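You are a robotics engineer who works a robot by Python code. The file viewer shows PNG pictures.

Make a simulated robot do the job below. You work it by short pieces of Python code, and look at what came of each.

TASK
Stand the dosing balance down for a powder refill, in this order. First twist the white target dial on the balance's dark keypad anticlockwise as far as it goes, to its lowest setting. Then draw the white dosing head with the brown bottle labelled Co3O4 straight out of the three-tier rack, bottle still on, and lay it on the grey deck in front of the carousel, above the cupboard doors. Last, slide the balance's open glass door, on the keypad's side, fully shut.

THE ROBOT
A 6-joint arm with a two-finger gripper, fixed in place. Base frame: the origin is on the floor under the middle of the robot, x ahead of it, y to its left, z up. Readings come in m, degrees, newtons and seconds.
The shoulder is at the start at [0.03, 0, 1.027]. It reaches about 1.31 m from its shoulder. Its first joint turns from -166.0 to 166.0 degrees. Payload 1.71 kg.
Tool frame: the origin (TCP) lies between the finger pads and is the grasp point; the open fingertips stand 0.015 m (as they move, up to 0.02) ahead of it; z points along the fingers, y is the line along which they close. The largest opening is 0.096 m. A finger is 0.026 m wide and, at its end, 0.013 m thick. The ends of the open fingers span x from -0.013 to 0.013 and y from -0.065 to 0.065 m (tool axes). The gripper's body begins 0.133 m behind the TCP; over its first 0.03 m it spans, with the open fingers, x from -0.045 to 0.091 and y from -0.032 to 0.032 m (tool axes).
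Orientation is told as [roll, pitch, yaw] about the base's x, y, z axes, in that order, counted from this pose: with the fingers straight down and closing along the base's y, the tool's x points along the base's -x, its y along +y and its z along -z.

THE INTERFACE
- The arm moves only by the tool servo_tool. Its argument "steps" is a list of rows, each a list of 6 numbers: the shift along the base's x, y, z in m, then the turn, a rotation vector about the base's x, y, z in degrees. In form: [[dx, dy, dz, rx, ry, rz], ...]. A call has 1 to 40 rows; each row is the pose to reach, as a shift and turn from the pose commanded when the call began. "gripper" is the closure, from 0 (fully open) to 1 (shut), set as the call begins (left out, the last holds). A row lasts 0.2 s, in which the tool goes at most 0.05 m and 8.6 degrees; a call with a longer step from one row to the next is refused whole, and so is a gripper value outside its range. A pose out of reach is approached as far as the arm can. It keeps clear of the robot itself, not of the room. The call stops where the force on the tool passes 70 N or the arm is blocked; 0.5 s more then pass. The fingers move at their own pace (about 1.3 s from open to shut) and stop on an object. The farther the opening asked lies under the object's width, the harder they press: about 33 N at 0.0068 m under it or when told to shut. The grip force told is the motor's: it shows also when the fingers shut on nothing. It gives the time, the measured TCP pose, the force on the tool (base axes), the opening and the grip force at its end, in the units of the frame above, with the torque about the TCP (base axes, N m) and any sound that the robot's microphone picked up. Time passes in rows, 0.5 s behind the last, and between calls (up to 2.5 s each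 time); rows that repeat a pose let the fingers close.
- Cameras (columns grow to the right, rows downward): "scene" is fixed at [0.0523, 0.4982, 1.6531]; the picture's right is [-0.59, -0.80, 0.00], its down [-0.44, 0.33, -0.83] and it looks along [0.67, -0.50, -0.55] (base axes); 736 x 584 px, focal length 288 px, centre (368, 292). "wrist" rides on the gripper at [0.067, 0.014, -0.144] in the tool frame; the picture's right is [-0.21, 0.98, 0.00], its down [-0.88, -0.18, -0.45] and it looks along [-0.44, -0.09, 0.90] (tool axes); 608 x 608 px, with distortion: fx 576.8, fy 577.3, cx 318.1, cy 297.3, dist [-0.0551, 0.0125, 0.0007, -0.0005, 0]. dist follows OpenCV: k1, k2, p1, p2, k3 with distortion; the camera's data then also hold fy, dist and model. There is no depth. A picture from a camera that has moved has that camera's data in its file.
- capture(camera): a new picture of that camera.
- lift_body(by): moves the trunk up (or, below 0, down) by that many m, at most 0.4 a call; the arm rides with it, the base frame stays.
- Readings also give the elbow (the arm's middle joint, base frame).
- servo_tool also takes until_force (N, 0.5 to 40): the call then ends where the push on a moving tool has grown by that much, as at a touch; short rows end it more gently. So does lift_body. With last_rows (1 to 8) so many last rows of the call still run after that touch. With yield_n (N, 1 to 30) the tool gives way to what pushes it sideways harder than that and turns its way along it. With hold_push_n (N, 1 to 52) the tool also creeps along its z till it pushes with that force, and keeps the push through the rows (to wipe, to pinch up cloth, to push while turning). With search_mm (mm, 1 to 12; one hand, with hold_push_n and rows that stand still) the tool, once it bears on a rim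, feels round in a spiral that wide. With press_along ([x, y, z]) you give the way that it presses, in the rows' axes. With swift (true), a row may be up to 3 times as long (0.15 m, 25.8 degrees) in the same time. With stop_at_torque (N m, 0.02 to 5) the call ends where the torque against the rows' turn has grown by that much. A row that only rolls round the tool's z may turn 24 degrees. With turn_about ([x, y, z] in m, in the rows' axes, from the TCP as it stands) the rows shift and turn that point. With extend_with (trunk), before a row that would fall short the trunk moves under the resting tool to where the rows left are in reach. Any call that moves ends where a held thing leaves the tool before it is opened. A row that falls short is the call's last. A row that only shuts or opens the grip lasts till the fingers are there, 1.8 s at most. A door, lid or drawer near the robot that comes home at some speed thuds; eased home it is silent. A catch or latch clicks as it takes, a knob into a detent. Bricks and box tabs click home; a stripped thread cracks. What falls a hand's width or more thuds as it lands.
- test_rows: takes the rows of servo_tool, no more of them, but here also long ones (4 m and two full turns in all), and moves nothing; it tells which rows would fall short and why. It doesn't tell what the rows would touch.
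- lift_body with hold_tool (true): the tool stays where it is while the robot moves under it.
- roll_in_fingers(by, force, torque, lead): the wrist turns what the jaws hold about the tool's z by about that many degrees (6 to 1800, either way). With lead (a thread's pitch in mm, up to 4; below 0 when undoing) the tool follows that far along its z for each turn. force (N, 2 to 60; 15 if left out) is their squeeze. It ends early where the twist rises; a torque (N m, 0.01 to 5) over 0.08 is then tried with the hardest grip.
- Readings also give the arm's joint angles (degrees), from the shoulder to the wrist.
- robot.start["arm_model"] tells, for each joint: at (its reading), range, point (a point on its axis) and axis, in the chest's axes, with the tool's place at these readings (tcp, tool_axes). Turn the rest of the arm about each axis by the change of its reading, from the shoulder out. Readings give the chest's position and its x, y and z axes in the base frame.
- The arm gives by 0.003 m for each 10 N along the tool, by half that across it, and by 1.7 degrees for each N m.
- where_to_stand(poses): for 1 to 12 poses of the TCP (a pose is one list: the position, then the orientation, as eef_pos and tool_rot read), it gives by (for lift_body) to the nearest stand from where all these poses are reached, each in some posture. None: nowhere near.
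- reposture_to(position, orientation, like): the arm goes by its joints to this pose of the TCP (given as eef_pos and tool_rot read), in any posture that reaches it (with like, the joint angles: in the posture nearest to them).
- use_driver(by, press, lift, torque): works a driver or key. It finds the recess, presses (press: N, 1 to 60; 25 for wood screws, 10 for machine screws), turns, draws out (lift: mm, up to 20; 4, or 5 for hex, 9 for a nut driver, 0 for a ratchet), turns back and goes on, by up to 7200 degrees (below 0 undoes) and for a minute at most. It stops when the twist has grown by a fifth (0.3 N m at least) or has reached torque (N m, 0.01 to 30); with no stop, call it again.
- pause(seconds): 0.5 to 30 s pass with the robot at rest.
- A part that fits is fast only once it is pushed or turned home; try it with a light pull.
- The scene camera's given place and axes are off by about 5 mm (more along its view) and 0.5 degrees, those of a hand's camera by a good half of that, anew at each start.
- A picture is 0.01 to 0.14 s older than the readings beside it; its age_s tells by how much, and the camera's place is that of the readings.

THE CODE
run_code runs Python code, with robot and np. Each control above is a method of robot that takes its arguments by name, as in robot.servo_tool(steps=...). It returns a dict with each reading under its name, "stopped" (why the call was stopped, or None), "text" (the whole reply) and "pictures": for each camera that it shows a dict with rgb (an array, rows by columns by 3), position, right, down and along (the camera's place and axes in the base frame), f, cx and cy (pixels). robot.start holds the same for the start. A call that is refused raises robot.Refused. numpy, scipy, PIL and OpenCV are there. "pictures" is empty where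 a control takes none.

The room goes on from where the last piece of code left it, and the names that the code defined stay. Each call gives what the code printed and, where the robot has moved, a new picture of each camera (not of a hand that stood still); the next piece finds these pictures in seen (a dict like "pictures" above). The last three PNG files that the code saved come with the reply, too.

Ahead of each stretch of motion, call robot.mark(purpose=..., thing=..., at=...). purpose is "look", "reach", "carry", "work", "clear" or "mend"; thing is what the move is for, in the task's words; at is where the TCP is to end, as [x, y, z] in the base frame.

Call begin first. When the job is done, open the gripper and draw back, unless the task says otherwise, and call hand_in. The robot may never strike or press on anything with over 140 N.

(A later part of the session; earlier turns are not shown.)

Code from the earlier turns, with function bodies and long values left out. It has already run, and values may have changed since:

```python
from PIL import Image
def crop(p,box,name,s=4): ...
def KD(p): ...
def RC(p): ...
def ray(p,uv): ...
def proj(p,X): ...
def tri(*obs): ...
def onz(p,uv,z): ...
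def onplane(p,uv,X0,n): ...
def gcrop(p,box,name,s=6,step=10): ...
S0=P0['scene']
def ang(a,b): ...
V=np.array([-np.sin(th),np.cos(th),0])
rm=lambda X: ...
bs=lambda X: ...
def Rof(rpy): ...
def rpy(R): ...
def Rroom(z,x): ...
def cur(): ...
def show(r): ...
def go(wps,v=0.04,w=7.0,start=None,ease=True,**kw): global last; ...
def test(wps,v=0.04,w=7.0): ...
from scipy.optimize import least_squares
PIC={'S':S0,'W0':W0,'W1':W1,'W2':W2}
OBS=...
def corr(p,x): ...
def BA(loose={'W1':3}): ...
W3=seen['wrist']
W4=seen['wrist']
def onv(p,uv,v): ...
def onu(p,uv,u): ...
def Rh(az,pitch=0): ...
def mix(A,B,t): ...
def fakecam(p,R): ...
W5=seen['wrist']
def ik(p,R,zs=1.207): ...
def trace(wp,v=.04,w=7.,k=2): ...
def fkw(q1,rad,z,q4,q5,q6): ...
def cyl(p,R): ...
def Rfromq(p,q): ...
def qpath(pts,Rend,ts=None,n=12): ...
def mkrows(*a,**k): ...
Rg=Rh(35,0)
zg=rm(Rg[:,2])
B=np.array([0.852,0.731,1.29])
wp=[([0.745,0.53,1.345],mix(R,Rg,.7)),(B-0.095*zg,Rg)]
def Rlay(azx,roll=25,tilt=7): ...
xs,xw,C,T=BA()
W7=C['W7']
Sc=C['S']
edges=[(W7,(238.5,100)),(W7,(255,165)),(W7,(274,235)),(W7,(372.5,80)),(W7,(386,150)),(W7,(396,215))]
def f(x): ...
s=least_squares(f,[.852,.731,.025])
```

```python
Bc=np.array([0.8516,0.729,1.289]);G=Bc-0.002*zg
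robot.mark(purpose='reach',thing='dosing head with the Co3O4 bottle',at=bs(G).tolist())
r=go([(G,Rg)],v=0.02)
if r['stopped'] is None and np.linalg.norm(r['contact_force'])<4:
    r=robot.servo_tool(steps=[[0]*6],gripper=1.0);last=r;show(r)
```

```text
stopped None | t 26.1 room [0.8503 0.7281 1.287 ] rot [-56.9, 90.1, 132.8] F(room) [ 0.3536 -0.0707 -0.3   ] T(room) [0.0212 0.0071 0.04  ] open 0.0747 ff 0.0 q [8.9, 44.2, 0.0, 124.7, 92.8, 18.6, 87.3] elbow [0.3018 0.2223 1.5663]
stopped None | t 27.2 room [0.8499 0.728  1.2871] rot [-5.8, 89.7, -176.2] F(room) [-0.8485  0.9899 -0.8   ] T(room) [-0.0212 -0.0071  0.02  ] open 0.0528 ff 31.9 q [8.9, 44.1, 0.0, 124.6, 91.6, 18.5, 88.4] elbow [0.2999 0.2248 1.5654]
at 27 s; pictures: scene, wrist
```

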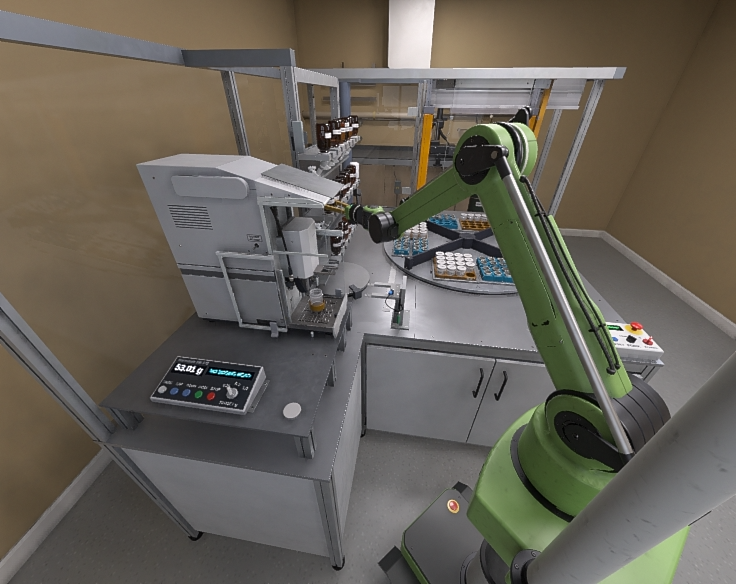

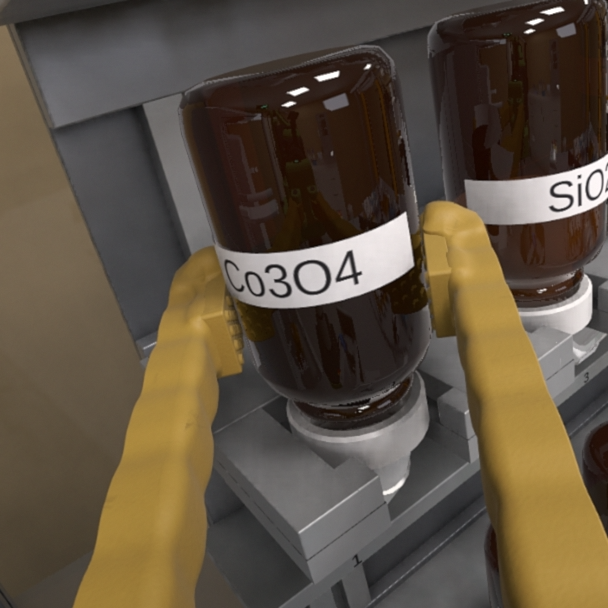

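```python
W8=seen['wrist'];pg,Rgm=cur()
robot.mark(purpose='work',thing='dosing head with the Co3O4 bottle',at=(pg+bs([0,-.13,.016])).tolist())
rows=[[0,0,.005],[0,0,.011],[0,0,.016],[0,-.002,.016]]+[[0,-v,.016] for v in (.008,.016,.026,.036,.046)]
r=robot.servo_tool(steps=[list(bs(x))+[0,0,0] for x in rows],until_force=9);last=r;show(r)
```

```text
stopped None | t 30.3 room [0.8494 0.6842 1.3041] rot [-3.3, 89.6, -173.6] F(room) [ 0.6364  0.6364 -1.    ] T(room) [ 0.0141 -0.0141 -0.01  ] open 0.0528 ff 31.5 q [11.4, 40.5, 0.0, 125.3, 91.5, 21.1, 88.5] elbow [0.2915 0.2009 1.5866]
at 30 s; pictures: scene, wrist
```

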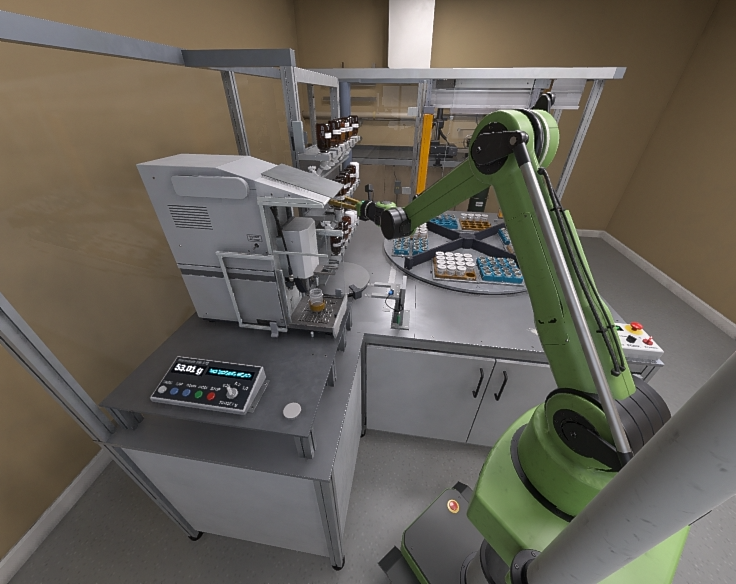

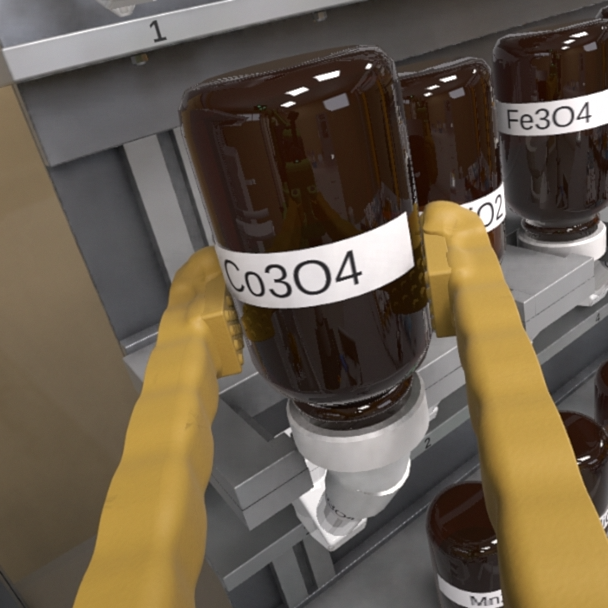

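```python
W9=seen['wrist']
RL=Rlay(58,22,8);Lp=np.array([0.80,0.07,0.855])
wp=qpath([[0.8495,0.62,1.304],[0.8495,0.57,1.304],[0.835,0.35,1.25],[0.808,0.12,1.05],[0.80,0.07,0.895]],RL,[0,0.02,.35,.85,1],n=20)
wp=[(p,R if p[1]<0.45 else mix(Rg,R,np.clip((0.60-p[1])/.15,0,1))) for p,R in wp]
trace(wp,v=.035,w=6);r=test(wp+[(Lp-[0,0,.01],RL)],v=.035,w=6)
from PIL import ImageDraw
im=Image.fromarray(S0['rgb']).resize((1472,1168));d=ImageDraw.Draw(im)
q=proj(Sc,[bs(Lp)+RL[:,0]*t for t in(.055,-.135)])*2;d.line(q.ravel().tolist(),fill='red',width=8);im.crop((680,400,1300,900)).save('a.png')
```

```text
[0.849 0.672 1.304] [ 12.  43. 126.  89.  22.  91.] [0.704 0.467 1.305] 0.72
[0.849 0.615 1.304] [ 16.  40. 128.  90.  26.  90.] [0.705 0.408 1.304] 0.691
[0.849 0.547 1.303] [ 20.  37. 131.  89.  28.  91.] [0.699 0.345 1.306] 0.657
[0.846 0.481 1.293] [ 24.  34. 132.  82.  32.  96.] [0.694 0.281 1.311] 0.628
[0.841 0.417 1.275] [ 29.  32. 132.  72.  41. 105.] [0.7   0.214 1.326] 0.615
[0.835 0.354 1.251] [ 34.  30. 131.  63.  51. 112.] [0.711 0.152 1.339] 0.615
[0.83  0.294 1.222] [ 39.  30. 129.  55.  61. 118.] [0.727 0.101 1.348] 0.625
[0.824 0.242 1.187] [ 42.  32. 128.  47.  70. 125.] [0.748 0.064 1.348] 0.642
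[0.818 0.198 1.149] [ 44.  35. 128.  40.  79. 131.] [0.772 0.038 1.338] 0.662
[0.813 0.158 1.106] [ 45.  39. 128.  33.  87. 136.] [0.798 0.021 1.317] 0.684
[0.808 0.123 1.056] [ 46.  44. 129.  27.  94. 141.] [0.826 0.01  1.28 ] 0.707
[0.804 0.095 0.995] [ 46.  50. 131.  21. 101. 146.] [0.85  0.006 1.226] 0.728
[0.801 0.077 0.93 ] [ 46.  57. 134.  17. 106. 149.] [0.869 0.005 1.162] 0.748
[0.8   0.07  0.895] [ 46.  60. 136.  15. 108. 151.] [0.878 0.007 1.126] 0.759
[0.8   0.07  0.895] [ 46.  60. 136.  15. 108. 151.] [0.878 0.007 1.126] 0.759
28 every row is in reach
at 30 s; pictures: scene, wrist, a.png
```

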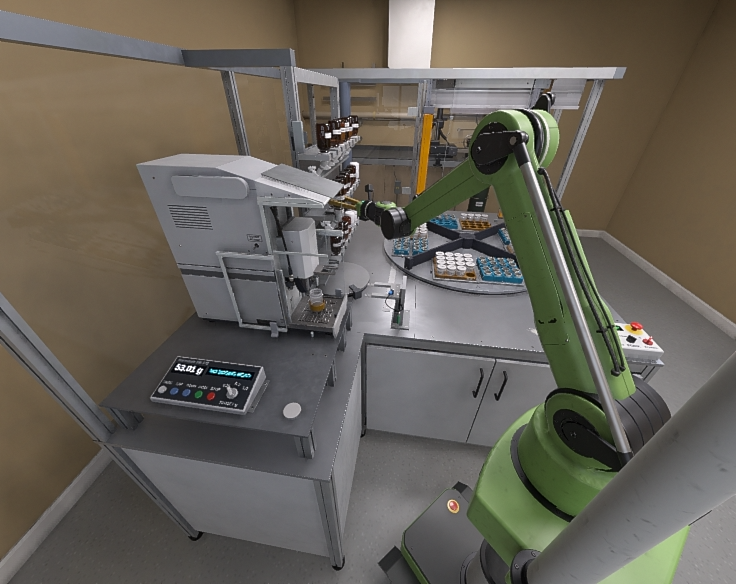

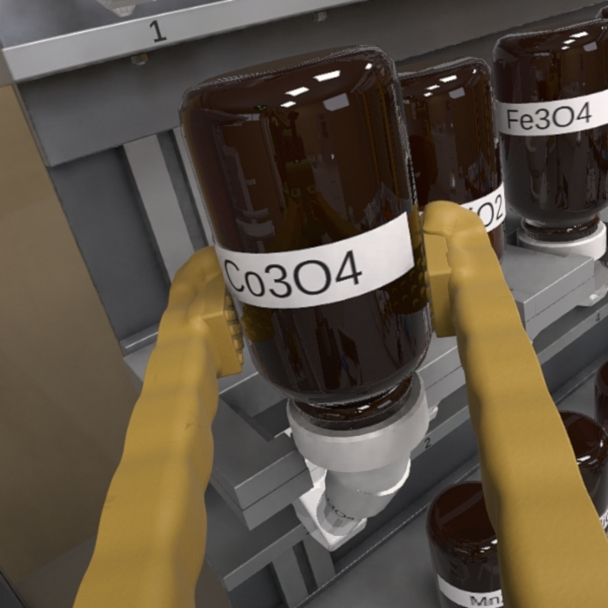

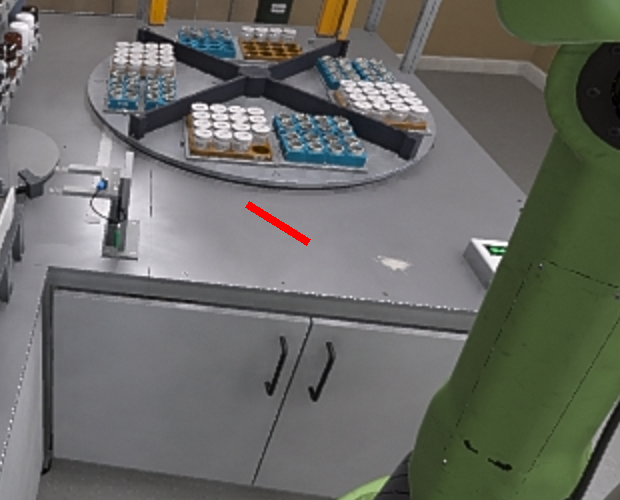

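```python
robot.mark(purpose='carry',thing='dosing head with the Co3O4 bottle',at=bs(Lp).tolist())
r=go(wp,v=.035,w=6)
S_=robot.capture(camera='scene')['pictures']['scene'];gcrop(S_,(420,250,560,360),'a.png',7)
```

```text
stopped None | t 36.1 room [0.8002 0.0702 0.8957] rot [-21.9, -7.9, 166.9] F(room) [ 0.3536  0.3536 -1.9   ] T(room) [-0.0283 -0.0283  0.02  ] open 0.0528 ff 31.8 q [46.9, 58.3, 0.0, 136.2, 15.3, 107.7, 149.9] elbow [0.4462 0.0098 1.4663]
at 36 s; pictures: scene, wrist, a.png
```

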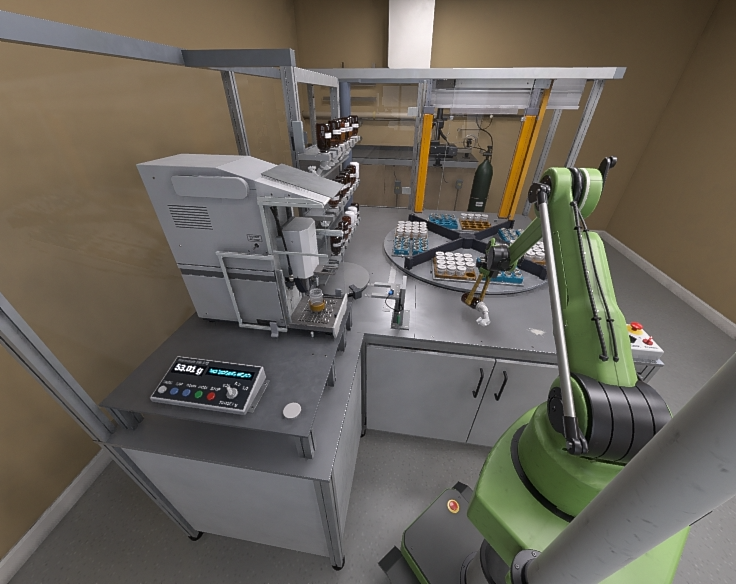

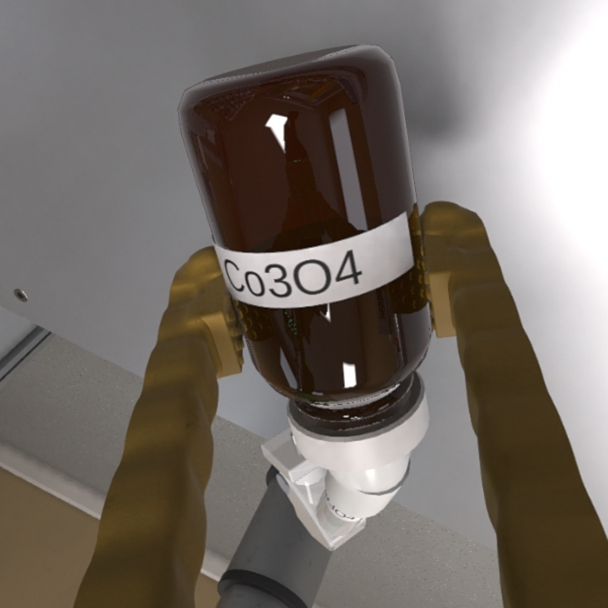

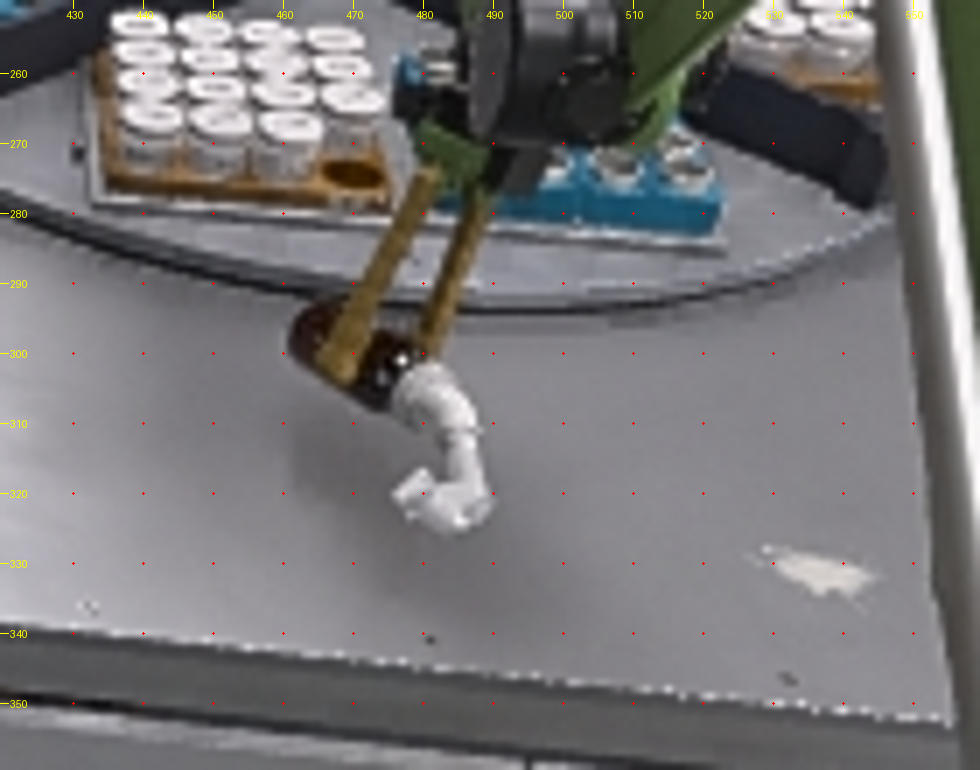

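```python
W10=seen['wrist']
print(rm(tri((Sc,(432,336)),(corr(W10,xw),(20.5,295)))[0]))
rows=[[.004,0,-.007],[.008,0,-.015],[.01,0,-.023]]+[[.01,0,-z] for z in np.arange(.027,.058,.003)]
r=robot.servo_tool(steps=[list(bs(x))+[0,0,0] for x in rows],until_force=3);last=r;show(r)
```

```text
[0.6208 0.2522 0.8176]
stopped stopped in row 10: the force on the tool changed by as much as was asked; the commanded pose now lies on the row's line, as far along as the tool got | t 39.0 room [0.8094 0.0684 0.8564] rot [-22.1, -8.0, 166.9] F(room) [-1.2021 -0.3536 -0.3   ] T(room) [ 0.0071  0.0778 -0.01  ] open 0.0528 ff 31.4 q [46.8, 62.4, 0.0, 137.4, 15.3, 107.8, 150.0] elbow [0.465  0.0064 1.438 ]
at 39 s; pictures: scene, wrist
```

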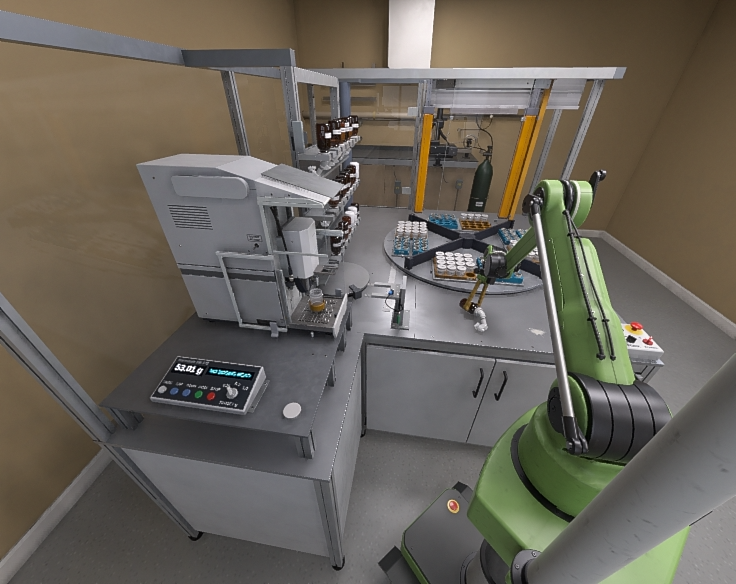

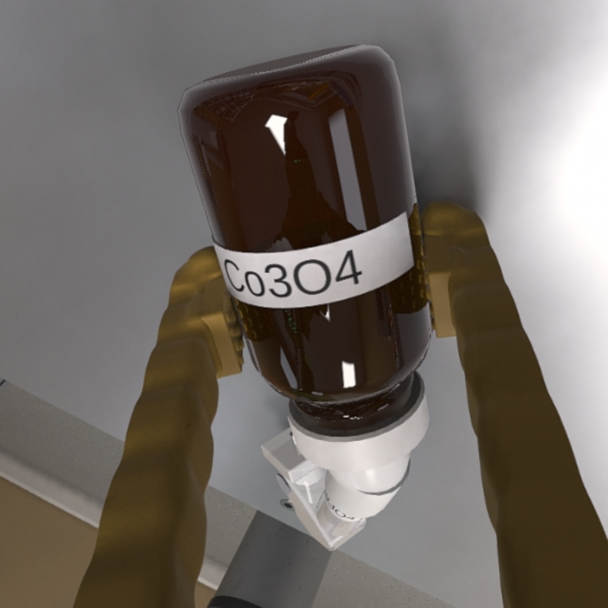

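```python
robot.mark(purpose='clear',thing='dosing head with the Co3O4 bottle',at=(cur()[0]+[0,0,.1]).tolist())
r=robot.servo_tool(steps=[[0]*6],gripper=0.36);last=r;show(r)
```

```text
stopped None | t 39.7 room [0.81   0.0689 0.8576] rot [-21.9, -7.6, 167.0] F(room) [ 0.2828 -0.4243 -0.9   ] T(room) [-0.0141  0.      0.02  ] open 0.0616 ff 0.2 q [46.9, 62.3, 0.0, 137.5, 15.3, 107.4, 149.9] elbow [0.4611 0.009  1.4382]
at 40 s; pictures: scene, wrist
```

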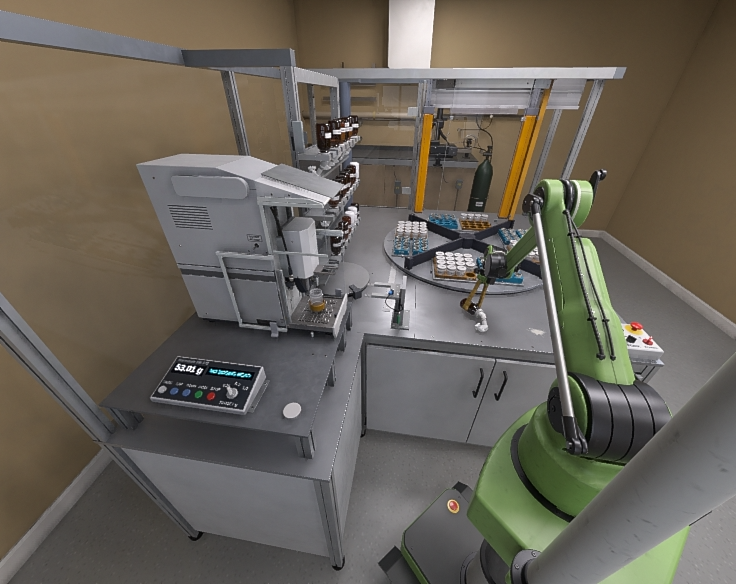

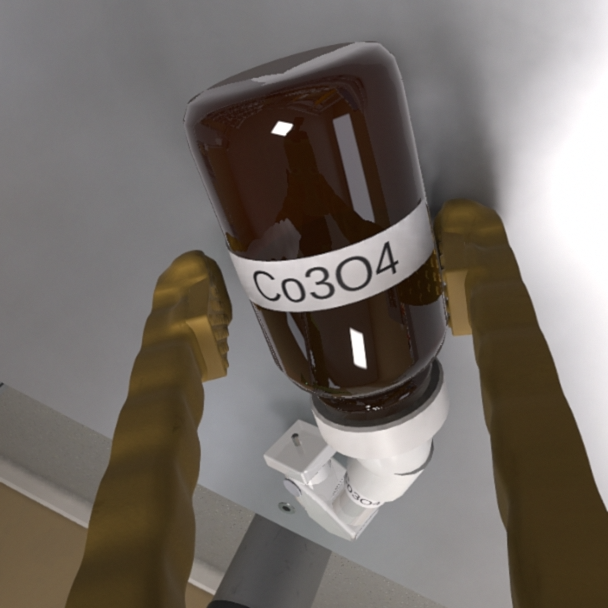

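```python
gcrop(W4,(0,460,160,608),'a.png',6)
gcrop(W5,(0,270,340,608),'b.png',3,20)
gcrop(W3,(310,510,500,608),'c.png',5)
```

```text
at 40 s; pictures: a.png, b.png, c.png
```

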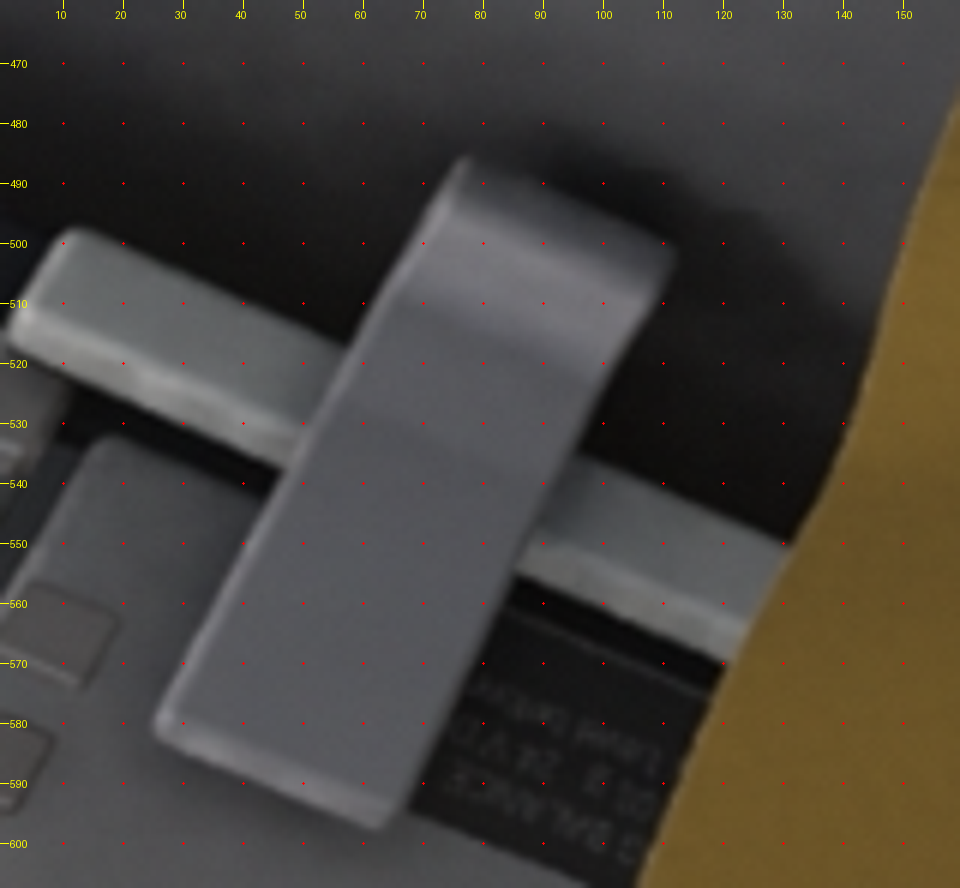

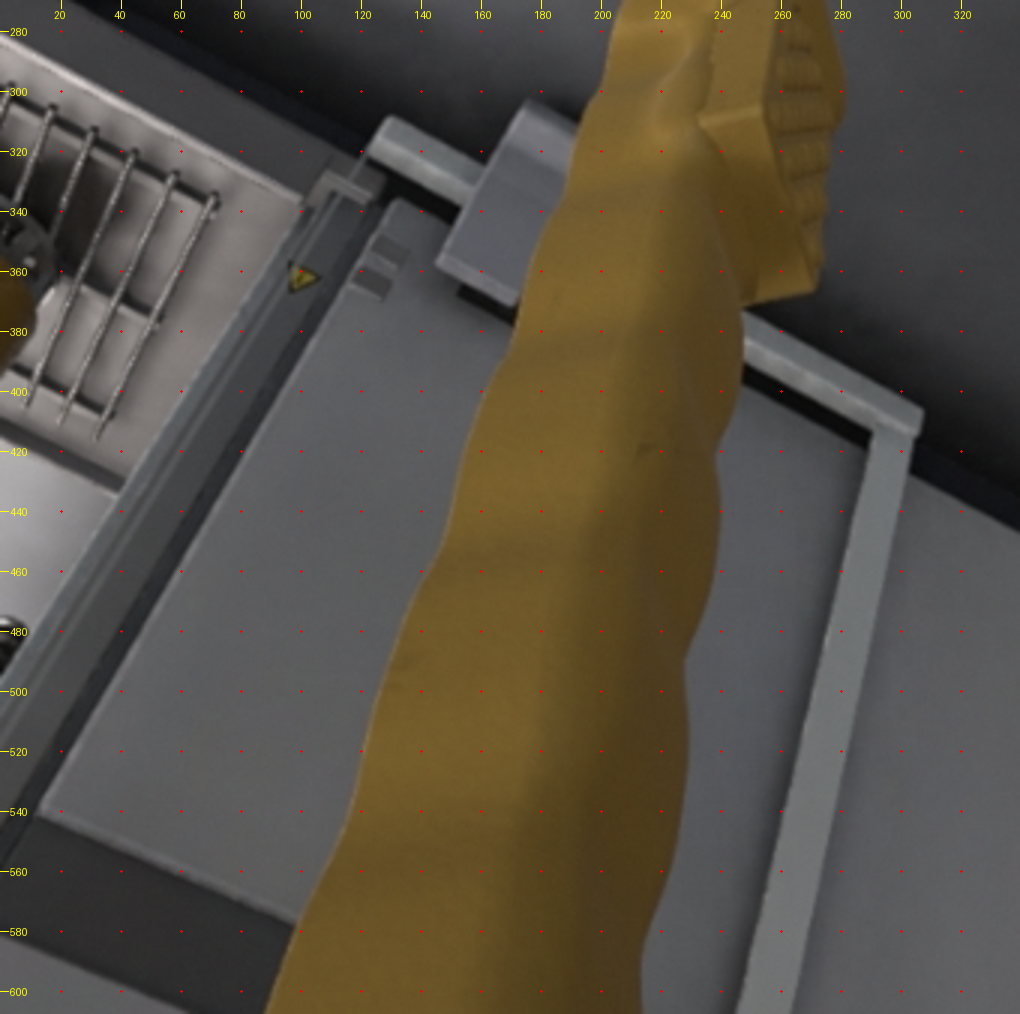

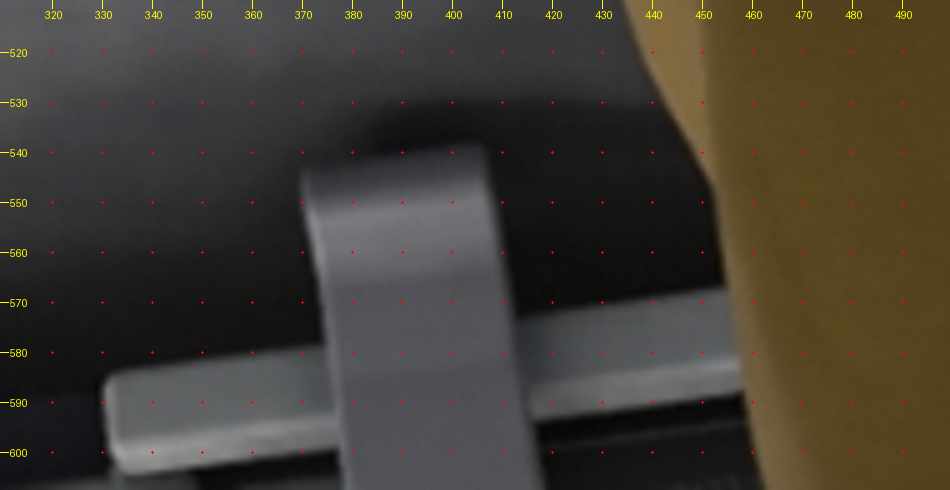

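```python
PIC.update({'W3':W3,'W4':W4,'W5':W5})
OBS['h1'].update({'W4':(26,583),'W5':(144.5,358)});OBS['h2'].update({'W4':(63.5,597.5)})
OBS['h3'].update({'W4':(77,485),'W3':(370,544)});OBS['h4'].update({'W4':(112.5,500.5),'W3':(406.5,538)})
OBS['db'].update({'W4':(11,497),'W3':(330.3,585),'W5':(129,307.7)})
OBS['tri'].update({'W5':(97,367)});OBS['hole2'].update({'W5':(36.5,157),'W3':(127.5,526.5)});OBS['hole1'].update({'W3':(65,536),'W2':(100.3,467)})
OBS['scr1'].update({'W3':(145.5,200),'W4':(208.7,70)});OBS['scr2'].update({'W4':(121.5,237.5),'W5':(238,87.5)})
OBS.update({'sq':{'W1':(440.3,383.5),'W2':(372,574),'W4':(3,594.5),'W5':(126,370)},'crease':{'W4':(99,523),'W3':(410.5,562.5),'W2':(400.5,489),'W1':(462,316.5)},
'crease2':{'W4':(91,541),'W3':(413,581),'W2':(403,503)},'dbt':{'W4':(0.7,517),'W3':(333.5,604.5),'W2':(333.5,526.5),'W1':(405,351.5),'W5':(122,319.5)},
'rear':{'W5':(307.5,406.5),'S':(239,326.3)},'htf':{'W4':(66,593),'W2':(410,546.5),'W1':(473.5,355)}})
xs,xw,C,T=BA()
for k in ['h1','h2','htf','crease2','crease','h3','h4','db','dbt','rear','sq','tri','pin','bar2','hole1','hole2','tip']: print(k,T[k],[ (proj(C[c],bs(T[k]))[0]-OBS[k][c]).round(1).tolist() for c in OBS[k]])
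Sc=C['S']
for uv in [(117,325),(66,412),(20,490)]: print('glass edge',onv(C['W5'],uv,T['db'][1]))
```

```text
cost 31.073423671484775 scene [-0.0005  0.0007  0.0022] [-0.5116  0.3339  0.0863] wrist [-0.0022 -0.001   0.0016] [ 0.1034 -0.3413  0.0523]
[[ 0.      0.0002  0.     -0.0007  0.0001 -0.0002]
 [-0.001  -0.0008 -0.0008  0.0003 -0.0004 -0.0003]
 [ 0.0002  0.0001  0.0002  0.0003  0.0003 -0.0003]
 [ 0.0001 -0.0002  0.      0.0004  0.0003 -0.0001]
 [-0.0001  0.0001 -0.     -0.0001 -0.0002  0.    ]
 [-0.0002 -0.0002 -0.      0.0002 -0.0008  0.0005]
 [-0.      0.0002 -0.0002 -0.0006 -0.0003  0.0003]
 [ 0.0001 -0.0002  0.0001  0.0005  0.0003 -0.0001]]
h1 [0.3988 0.8136 1.0091] [[0.7, 0.5], [0.5, 0.4], [-0.2, 0.4], [-0.7, -0.6], [0.4, -0.5]]
h2 [0.3983 0.8363 1.009 ] [[-0.0, 0.1], [-0.1, 0.0], [0.0, 0.1], [0.1, 0.0]]
htf [0.3963 0.8362 1.0071] [[0.0, 0.2], [-0.4, -0.4], [0.3, 0.2]]
crease2 [0.3956 0.8366 0.9755] [[0.2, 0.0], [0.0, -0.2], [-0.2, 0.3]]
crease [0.3938 0.8366 0.9646] [[0.7, 0.5], [-0.6, 0.0], [-0.3, -0.5], [-0.0, 0.6]]
h3 [0.3868 0.8131 0.9519] [[-0.2, 0.4], [-0.0, -0.3], [-0.6, 0.1], [-0.1, 0.1], [0.1, 0.0]]
h4 [0.3865 0.8371 0.9516] [[-0.3, -0.1], [0.0, -0.1], [0.5, 0.0], [0.3, 0.3], [-0.1, 0.0]]
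db [0.4019 0.783  0.9684] [[-0.4, -0.2], [-0.2, -0.1], [-0.0, -0.4], [0.0, 0.2], [0.2, -0.1], [0.0, 0.1]]
dbt [0.4075 0.7833 0.9789] [[-0.6, -0.4], [0.1, 0.1], [0.6, -0.1], [-0.0, -0.7], [-0.0, 0.6]]
rear [0.4004 0.9606 0.9702] [[0.0, -0.1], [0.0, -0.1]]
sq [0.4175 0.8065 1.0133] [[0.2, 0.6], [0.3, -0.2], [-0.6, -0.1], [0.6, -0.4]]
tri [0.4191 0.7853 1.0231] [[0.6, -0.1], [0.1, -0.1], [-0.6, -0.2]]
pin [0.4139 0.696  0.9658] [[-0.1, -0.0], [0.0, -0.1], [-0.1, -0.2]]
bar2 [0.4056 0.6129 1.0063] [[-0.0, 0.3], [-0.0, -0.0], [0.0, 0.2]]
hole1 [0.3323 0.6262 0.9465] [[-0.1, -0.3], [-0.3, -0.1], [0.4, -0.2], [-0.4, -0.1], [0.2, 0.1]]
hole2 [0.3314 0.6688 0.9463] [[0.1, -0.2], [-0.1, 0.1], [0.4, -0.2], [0.1, 0.2], [-0.4, -0.0]]
tip [0.1372 0.8321 0.9977] [[-0.6, -0.3], [0.4, 0.2]]
glass edge [0.3733 0.783  1.0156]
glass edge [0.4523 0.783  1.0495]
glass edge [0.5073 0.783  1.0942]
at 40 s; pictures: none, as the robot has not moved
```

```python
p,R=cur()
r=go([(rm(p-0.02*R[:,2]+0.002*R[:,1]),None),(rm(p-0.085*R[:,2]+0.003*R[:,1]),None)],v=0.025,gripper=0.27)
```

```text
stopped None | t 41.4 room [0.8383 0.0448 0.934 ] rot [-21.9, -7.8, 167.0] F(room) [-0.7778 -0.6364 -0.1   ] T(room) [ 0.0283 -0.      0.    ] open 0.0697 ff 0.0 q [48.4, 58.3, 0.0, 129.5, 14.8, 107.8, 148.3] elbow [ 0.4455 -0.0018  1.468 ]
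at 41 s; pictures: scene, wrist
```

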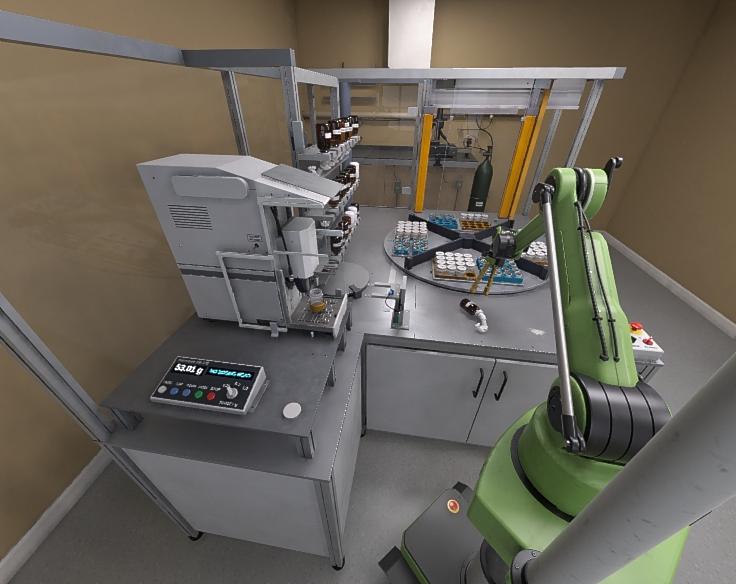

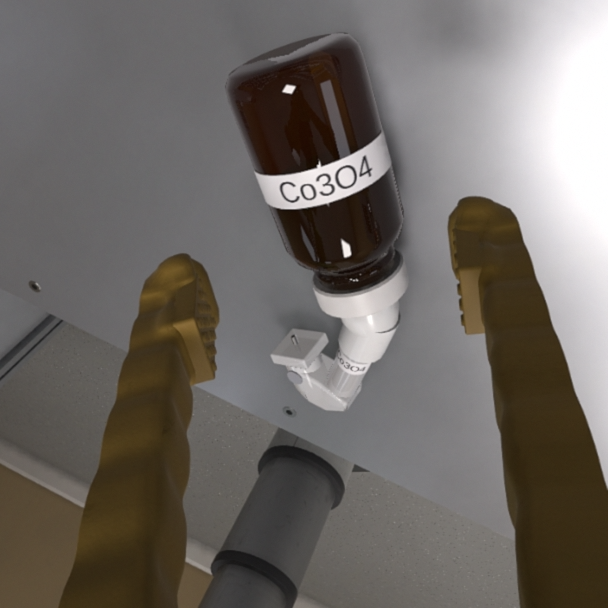

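```python
t_=np.radians(48);zd=np.array([np.sin(t_),0,-np.cos(t_)]);RD=Rroom(zd,[-1,0,0]);H=np.array([0.383,0.825,1.0])
wp=qpath([[0.68,0.16,1.09],[0.40,0.42,1.15],[0.29,0.66,1.11],H-0.06*zd],RD,[.15,.5,.8,1],n=20)
trace(wp,v=.045);r=test(wp+[(H,RD),(H-[0,.175,0],RD)],v=.045)
```

```text
[0.83  0.05  0.945] [ 47.  59. 129.  14. 108. 149.] [ 0.907 -0.01   1.178] 0.785
[0.788 0.079 1.   ] [ 44.  50. 129.  12. 107. 146.] [0.863 0.031 1.235] 0.741
[0.734 0.118 1.055] [ 40.  41. 129.   9. 106. 143.] [0.807 0.088 1.295] 0.692
[0.673 0.166 1.092] [ 34.  33. 129.   5. 104. 139.] [0.738 0.158 1.336] 0.642
[0.607 0.217 1.114] [ 27.  26. 130.   0. 103. 134.] [0.66  0.234 1.36 ] 0.591
[0.545 0.268 1.13 ] [ 18.  20. 131.  -4. 101. 130.] [0.58  0.305 1.377] 0.551
[0.492 0.315 1.14 ] [  9.  17. 131.  -8.  99. 126.] [0.505 0.367 1.387] 0.524
[0.445 0.362 1.147] [  1.  14. 131. -12.  98. 122.] [0.433 0.423 1.391] 0.508
[0.406 0.412 1.15 ] [ -8.  14. 131. -16.  96. 117.] [0.367 0.475 1.39 ] 0.503
[0.37  0.465 1.148] [-16.  15. 132. -20.  94. 113.] [0.303 0.525 1.383] 0.507
[0.334 0.524 1.139] [-23.  18. 133. -25.  93. 108.] [0.24  0.573 1.368] 0.517
[0.303 0.591 1.126] [-30.  23. 135. -30.  90. 103.] [0.182 0.625 1.344] 0.541
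[0.29  0.671 1.107] [-35.  31. 135. -36.  88.  96.] [0.143 0.689 1.31 ] 0.586
[0.304 0.751 1.077] [-36.  40. 135. -42.  86.  90.] [0.135 0.757 1.264] 0.646
[0.331 0.813 1.047] [-36.  48. 134. -47.  84.  85.] [0.147 0.814 1.218] 0.701
[0.338 0.825 1.04 ] [-36.  50. 134. -48.  83.  84.] [0.151 0.825 1.209] 0.713
35 every row is in reach
at 41 s; pictures: scene, wrist
```

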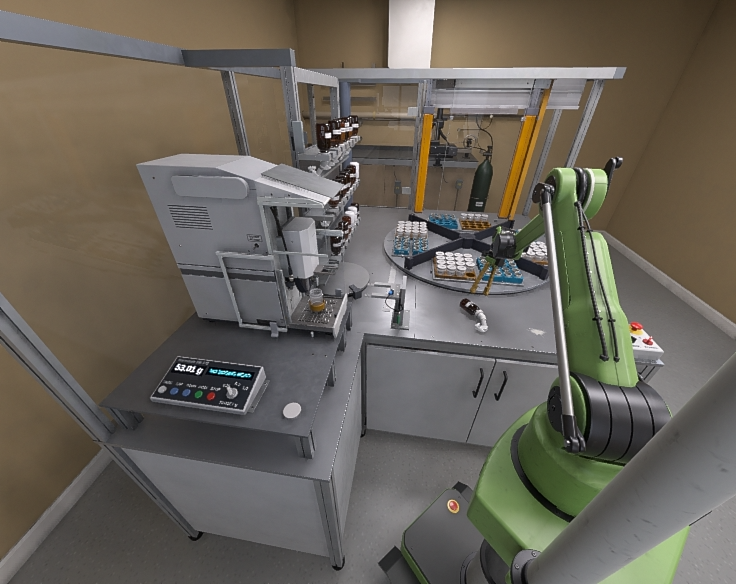

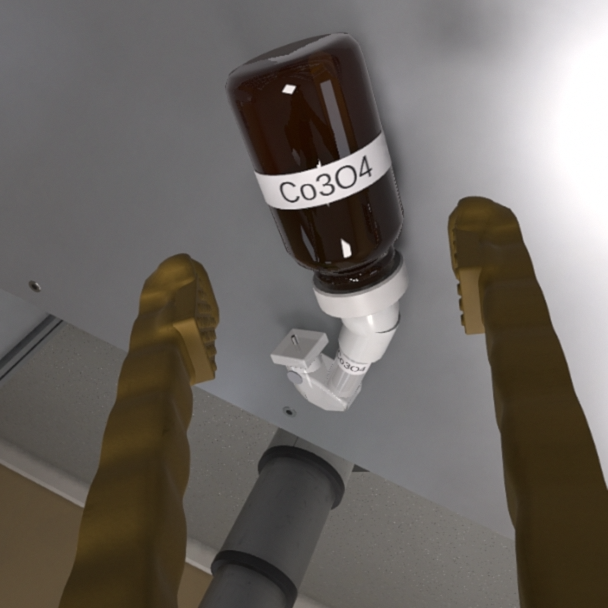

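```python
robot.mark(purpose='reach',thing="balance's glass door",at=bs(H).tolist())
r=go(wp,v=.045,gripper=0.58)
```

```text
stopped None | t 47.7 room [0.3381 0.8269 1.0374] rot [-0.2, -47.5, -45.2] F(room) [-0.0707 -0.3536  0.1   ] T(room) [ 0.0071 -0.0354 -0.02  ] open 0.0407 ff 0.1 q [-36.6, 48.0, 0.0, 134.2, -47.9, 83.6, 85.0] elbow [0.076  0.388  1.5408]
at 48 s; pictures: scene, wrist
```

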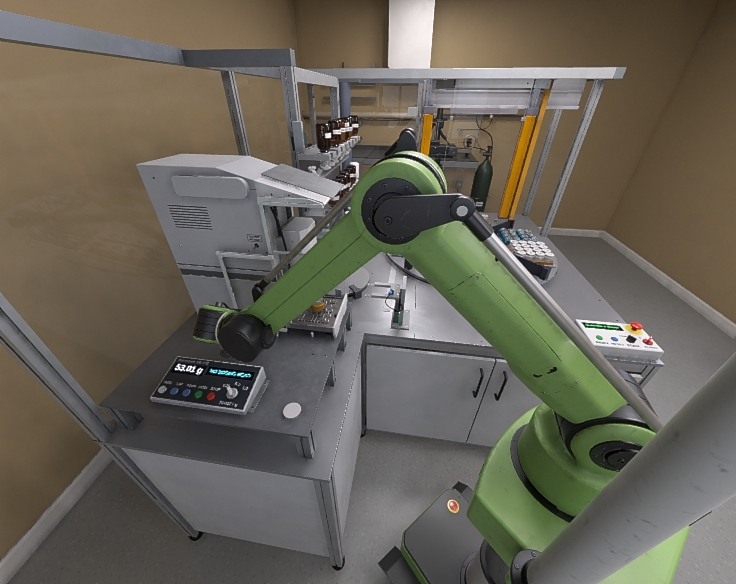

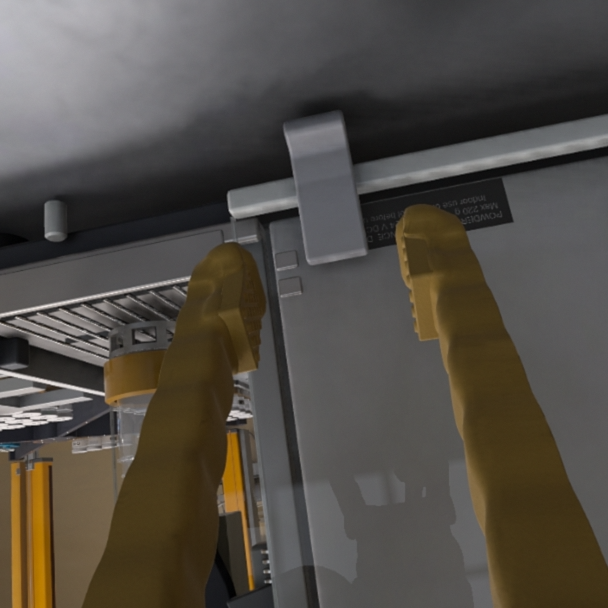

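```python
W11=corr(seen['wrist'],xw)
for k in ['h1','h2','h3','h4','db','dbt','pin']: print(k,proj(W11,bs(T[k])))
gcrop(W11,(210,95,400,310),'a.png',5)
```

```text
h1 [[309.1202 268.9809]]
h2 [[366.0396 257.2576]]
h3 [[282.5353 127.2837]]
h4 [[340.7802 113.4083]]
db [[225.8669 195.1913]]
dbt [[232.9451 222.6217]]
pin [[ 53.794  240.2244]]
at 48 s; pictures: a.png
```

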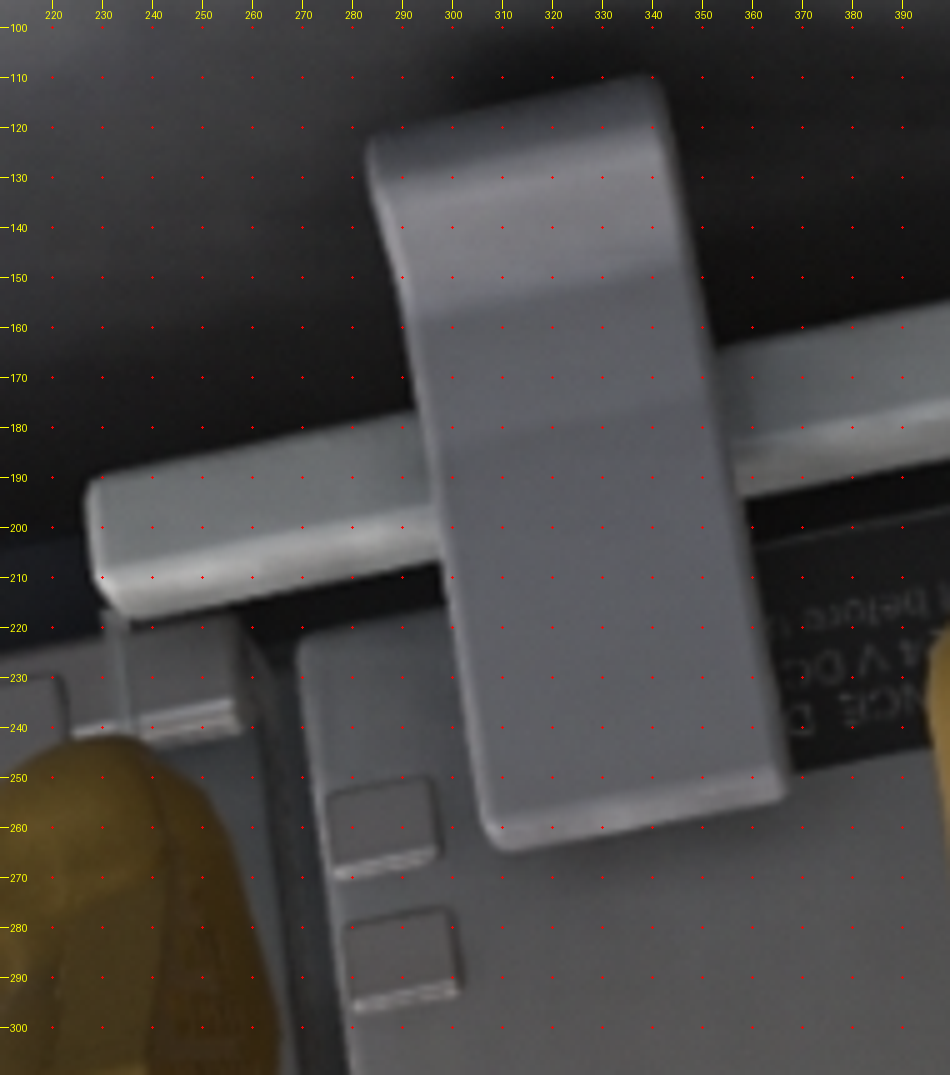

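```python
r=go([([0.372,0.8252,1.004],RD),([0.384,0.8252,0.999],RD)],v=0.006,ease=False,until_force=2.5)
if r['stopped'] is None:
    r=robot.servo_tool(steps=[[0]*6],gripper=0.81);last=r;show(r)
```

```text
stopped None | t 50.5 room [0.3831 0.8242 1.0006] rot [-0.1, -48.0, -44.6] F(room) [0.7071 0.2828 0.    ] T(room) [ 0.0495 -0.0071 -0.02  ] open 0.0407 ff 0.0 q [-33.5, 51.5, 0.0, 136.9, -48.0, 80.8, 82.6] elbow [0.0999 0.4065 1.5157]
stopped None | t 51.9 room [0.3831 0.8241 1.0002] rot [0.1, -48.5, -44.7] F(room) [ 0.9192  1.0607 -0.5   ] T(room) [ 0.0707 -0.0283  0.07  ] open 0.024 ff 19.1 q [-33.5, 51.6, 0.0, 137.2, -48.5, 80.7, 82.7] elbow [0.1006 0.4024 1.5177]
at 52 s; pictures: scene, wrist
```

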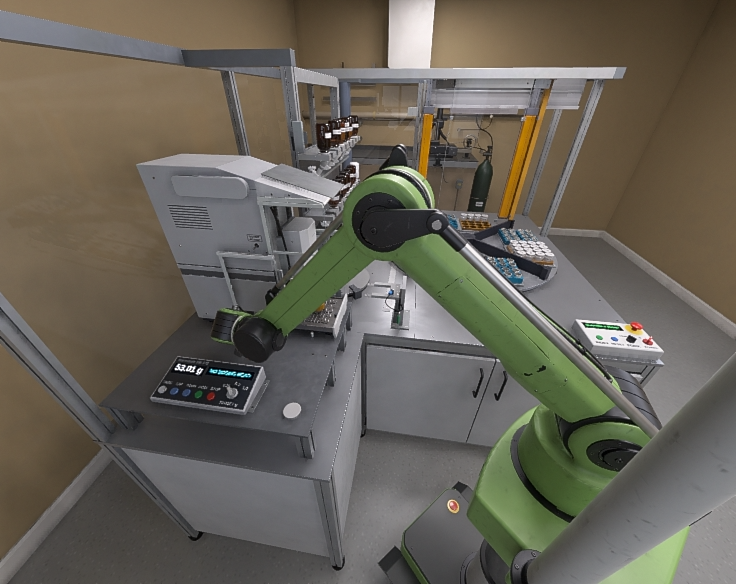

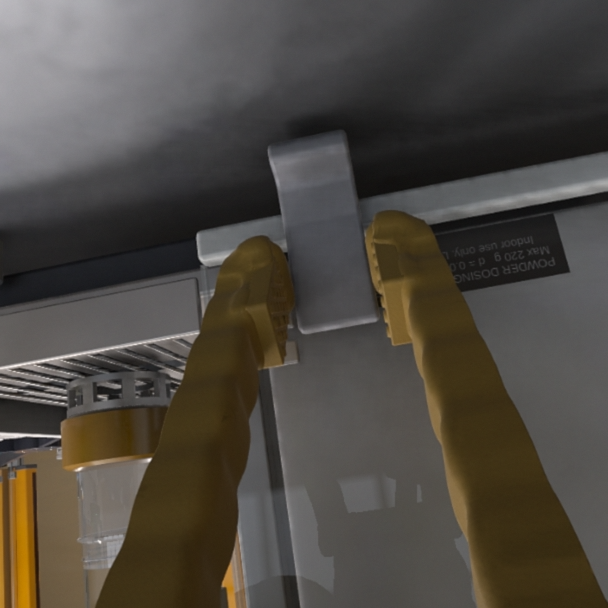

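```python
W12=seen['wrist'];pd0=cur()[0]
robot.mark(purpose='work',thing="balance's glass door",at=(pd0-0.165*V).tolist())
ds=list(np.arange(.01,.151,.01))+list(np.arange(.153,.186,.003))
r=robot.servo_tool(steps=[list(-d*V)+[0,0,0] for d in ds],until_force=10);last=r;show(r);print(rm(cur()[0]-pd0))
```

```text
stopped stopped in row 22: the force on the tool changed by as much as was asked; the commanded pose now lies on the row's line, as far along as the tool got | t 59.8 room [0.383  0.6606 0.9998] rot [0.1, -48.3, -44.5] F(room) [-1.5556  6.5054  0.5   ] T(room) [0.1061 0.0495 0.13  ] open 0.024 ff 20.0 q [-30.6, 40.8, 0.0, 151.8, -47.9, 78.3, 80.5] elbow [0.1031 0.337  1.5817]
heard thud
[-0.0001 -0.1635 -0.0004]
at 60 s; pictures: scene, wrist
```

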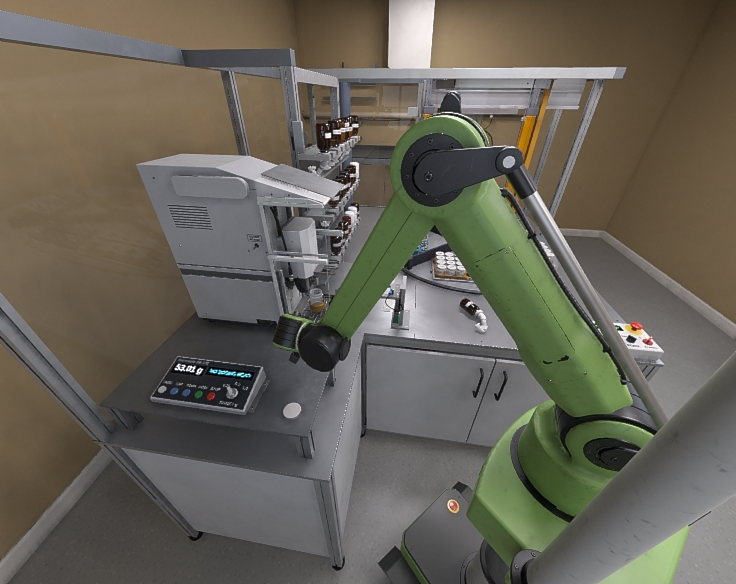

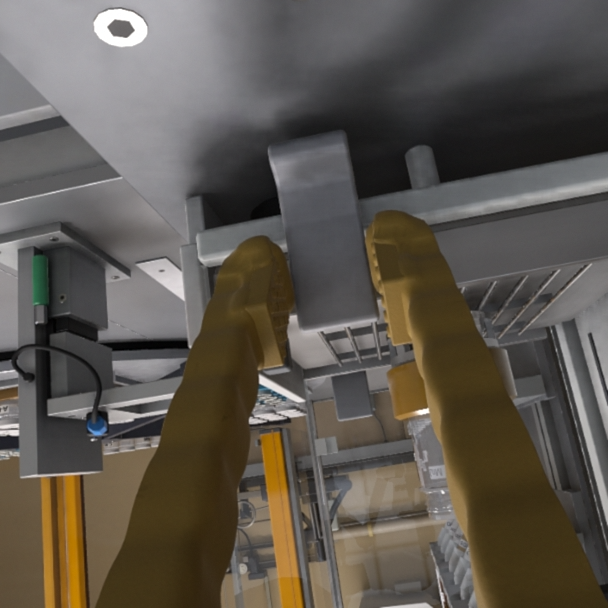

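```python
p,R=cur();E=np.array([0.25,0.64,1.17])
robot.mark(purpose='clear',thing="balance's glass door",at=bs(E).tolist())
r=robot.servo_tool(steps=[[0]*6],gripper=0.55);last=r;show(r)
p,R=cur()
r=go([(rm(p)-0.05*zd,None),(E,None)],v=0.04,gripper=0.0)
S_=robot.capture(camera='scene')['pictures']['scene'];crop(S_,(140,140,520,440),'a.png',3)
```

```text
stopped None | t 61.4 room [0.3831 0.6587 1.0004] rot [0.1, -48.3, -44.5] F(room) [-0.495   0.0707  0.5   ] T(room) [-0.0283  0.     -0.01  ] open 0.0433 ff 0.0 q [-30.6, 40.9, 0.0, 151.9, -47.9, 78.3, 80.5] elbow [0.1031 0.337  1.5817]
stopped None | t 63.5 room [0.2501 0.6411 1.1717] rot [0.0, -48.2, -44.8] F(room) [ 0.1414 -0.1414 -0.7   ] T(room) [ 0.0141 -0.      0.    ] open 0.0959 ff 0.0 q [-42.6, 21.0, 0.0, 135.0, -48.9, 87.6, 88.7] elbow [0.0282 0.1983 1.6726]
at 63 s; pictures: scene, wrist, a.png
```

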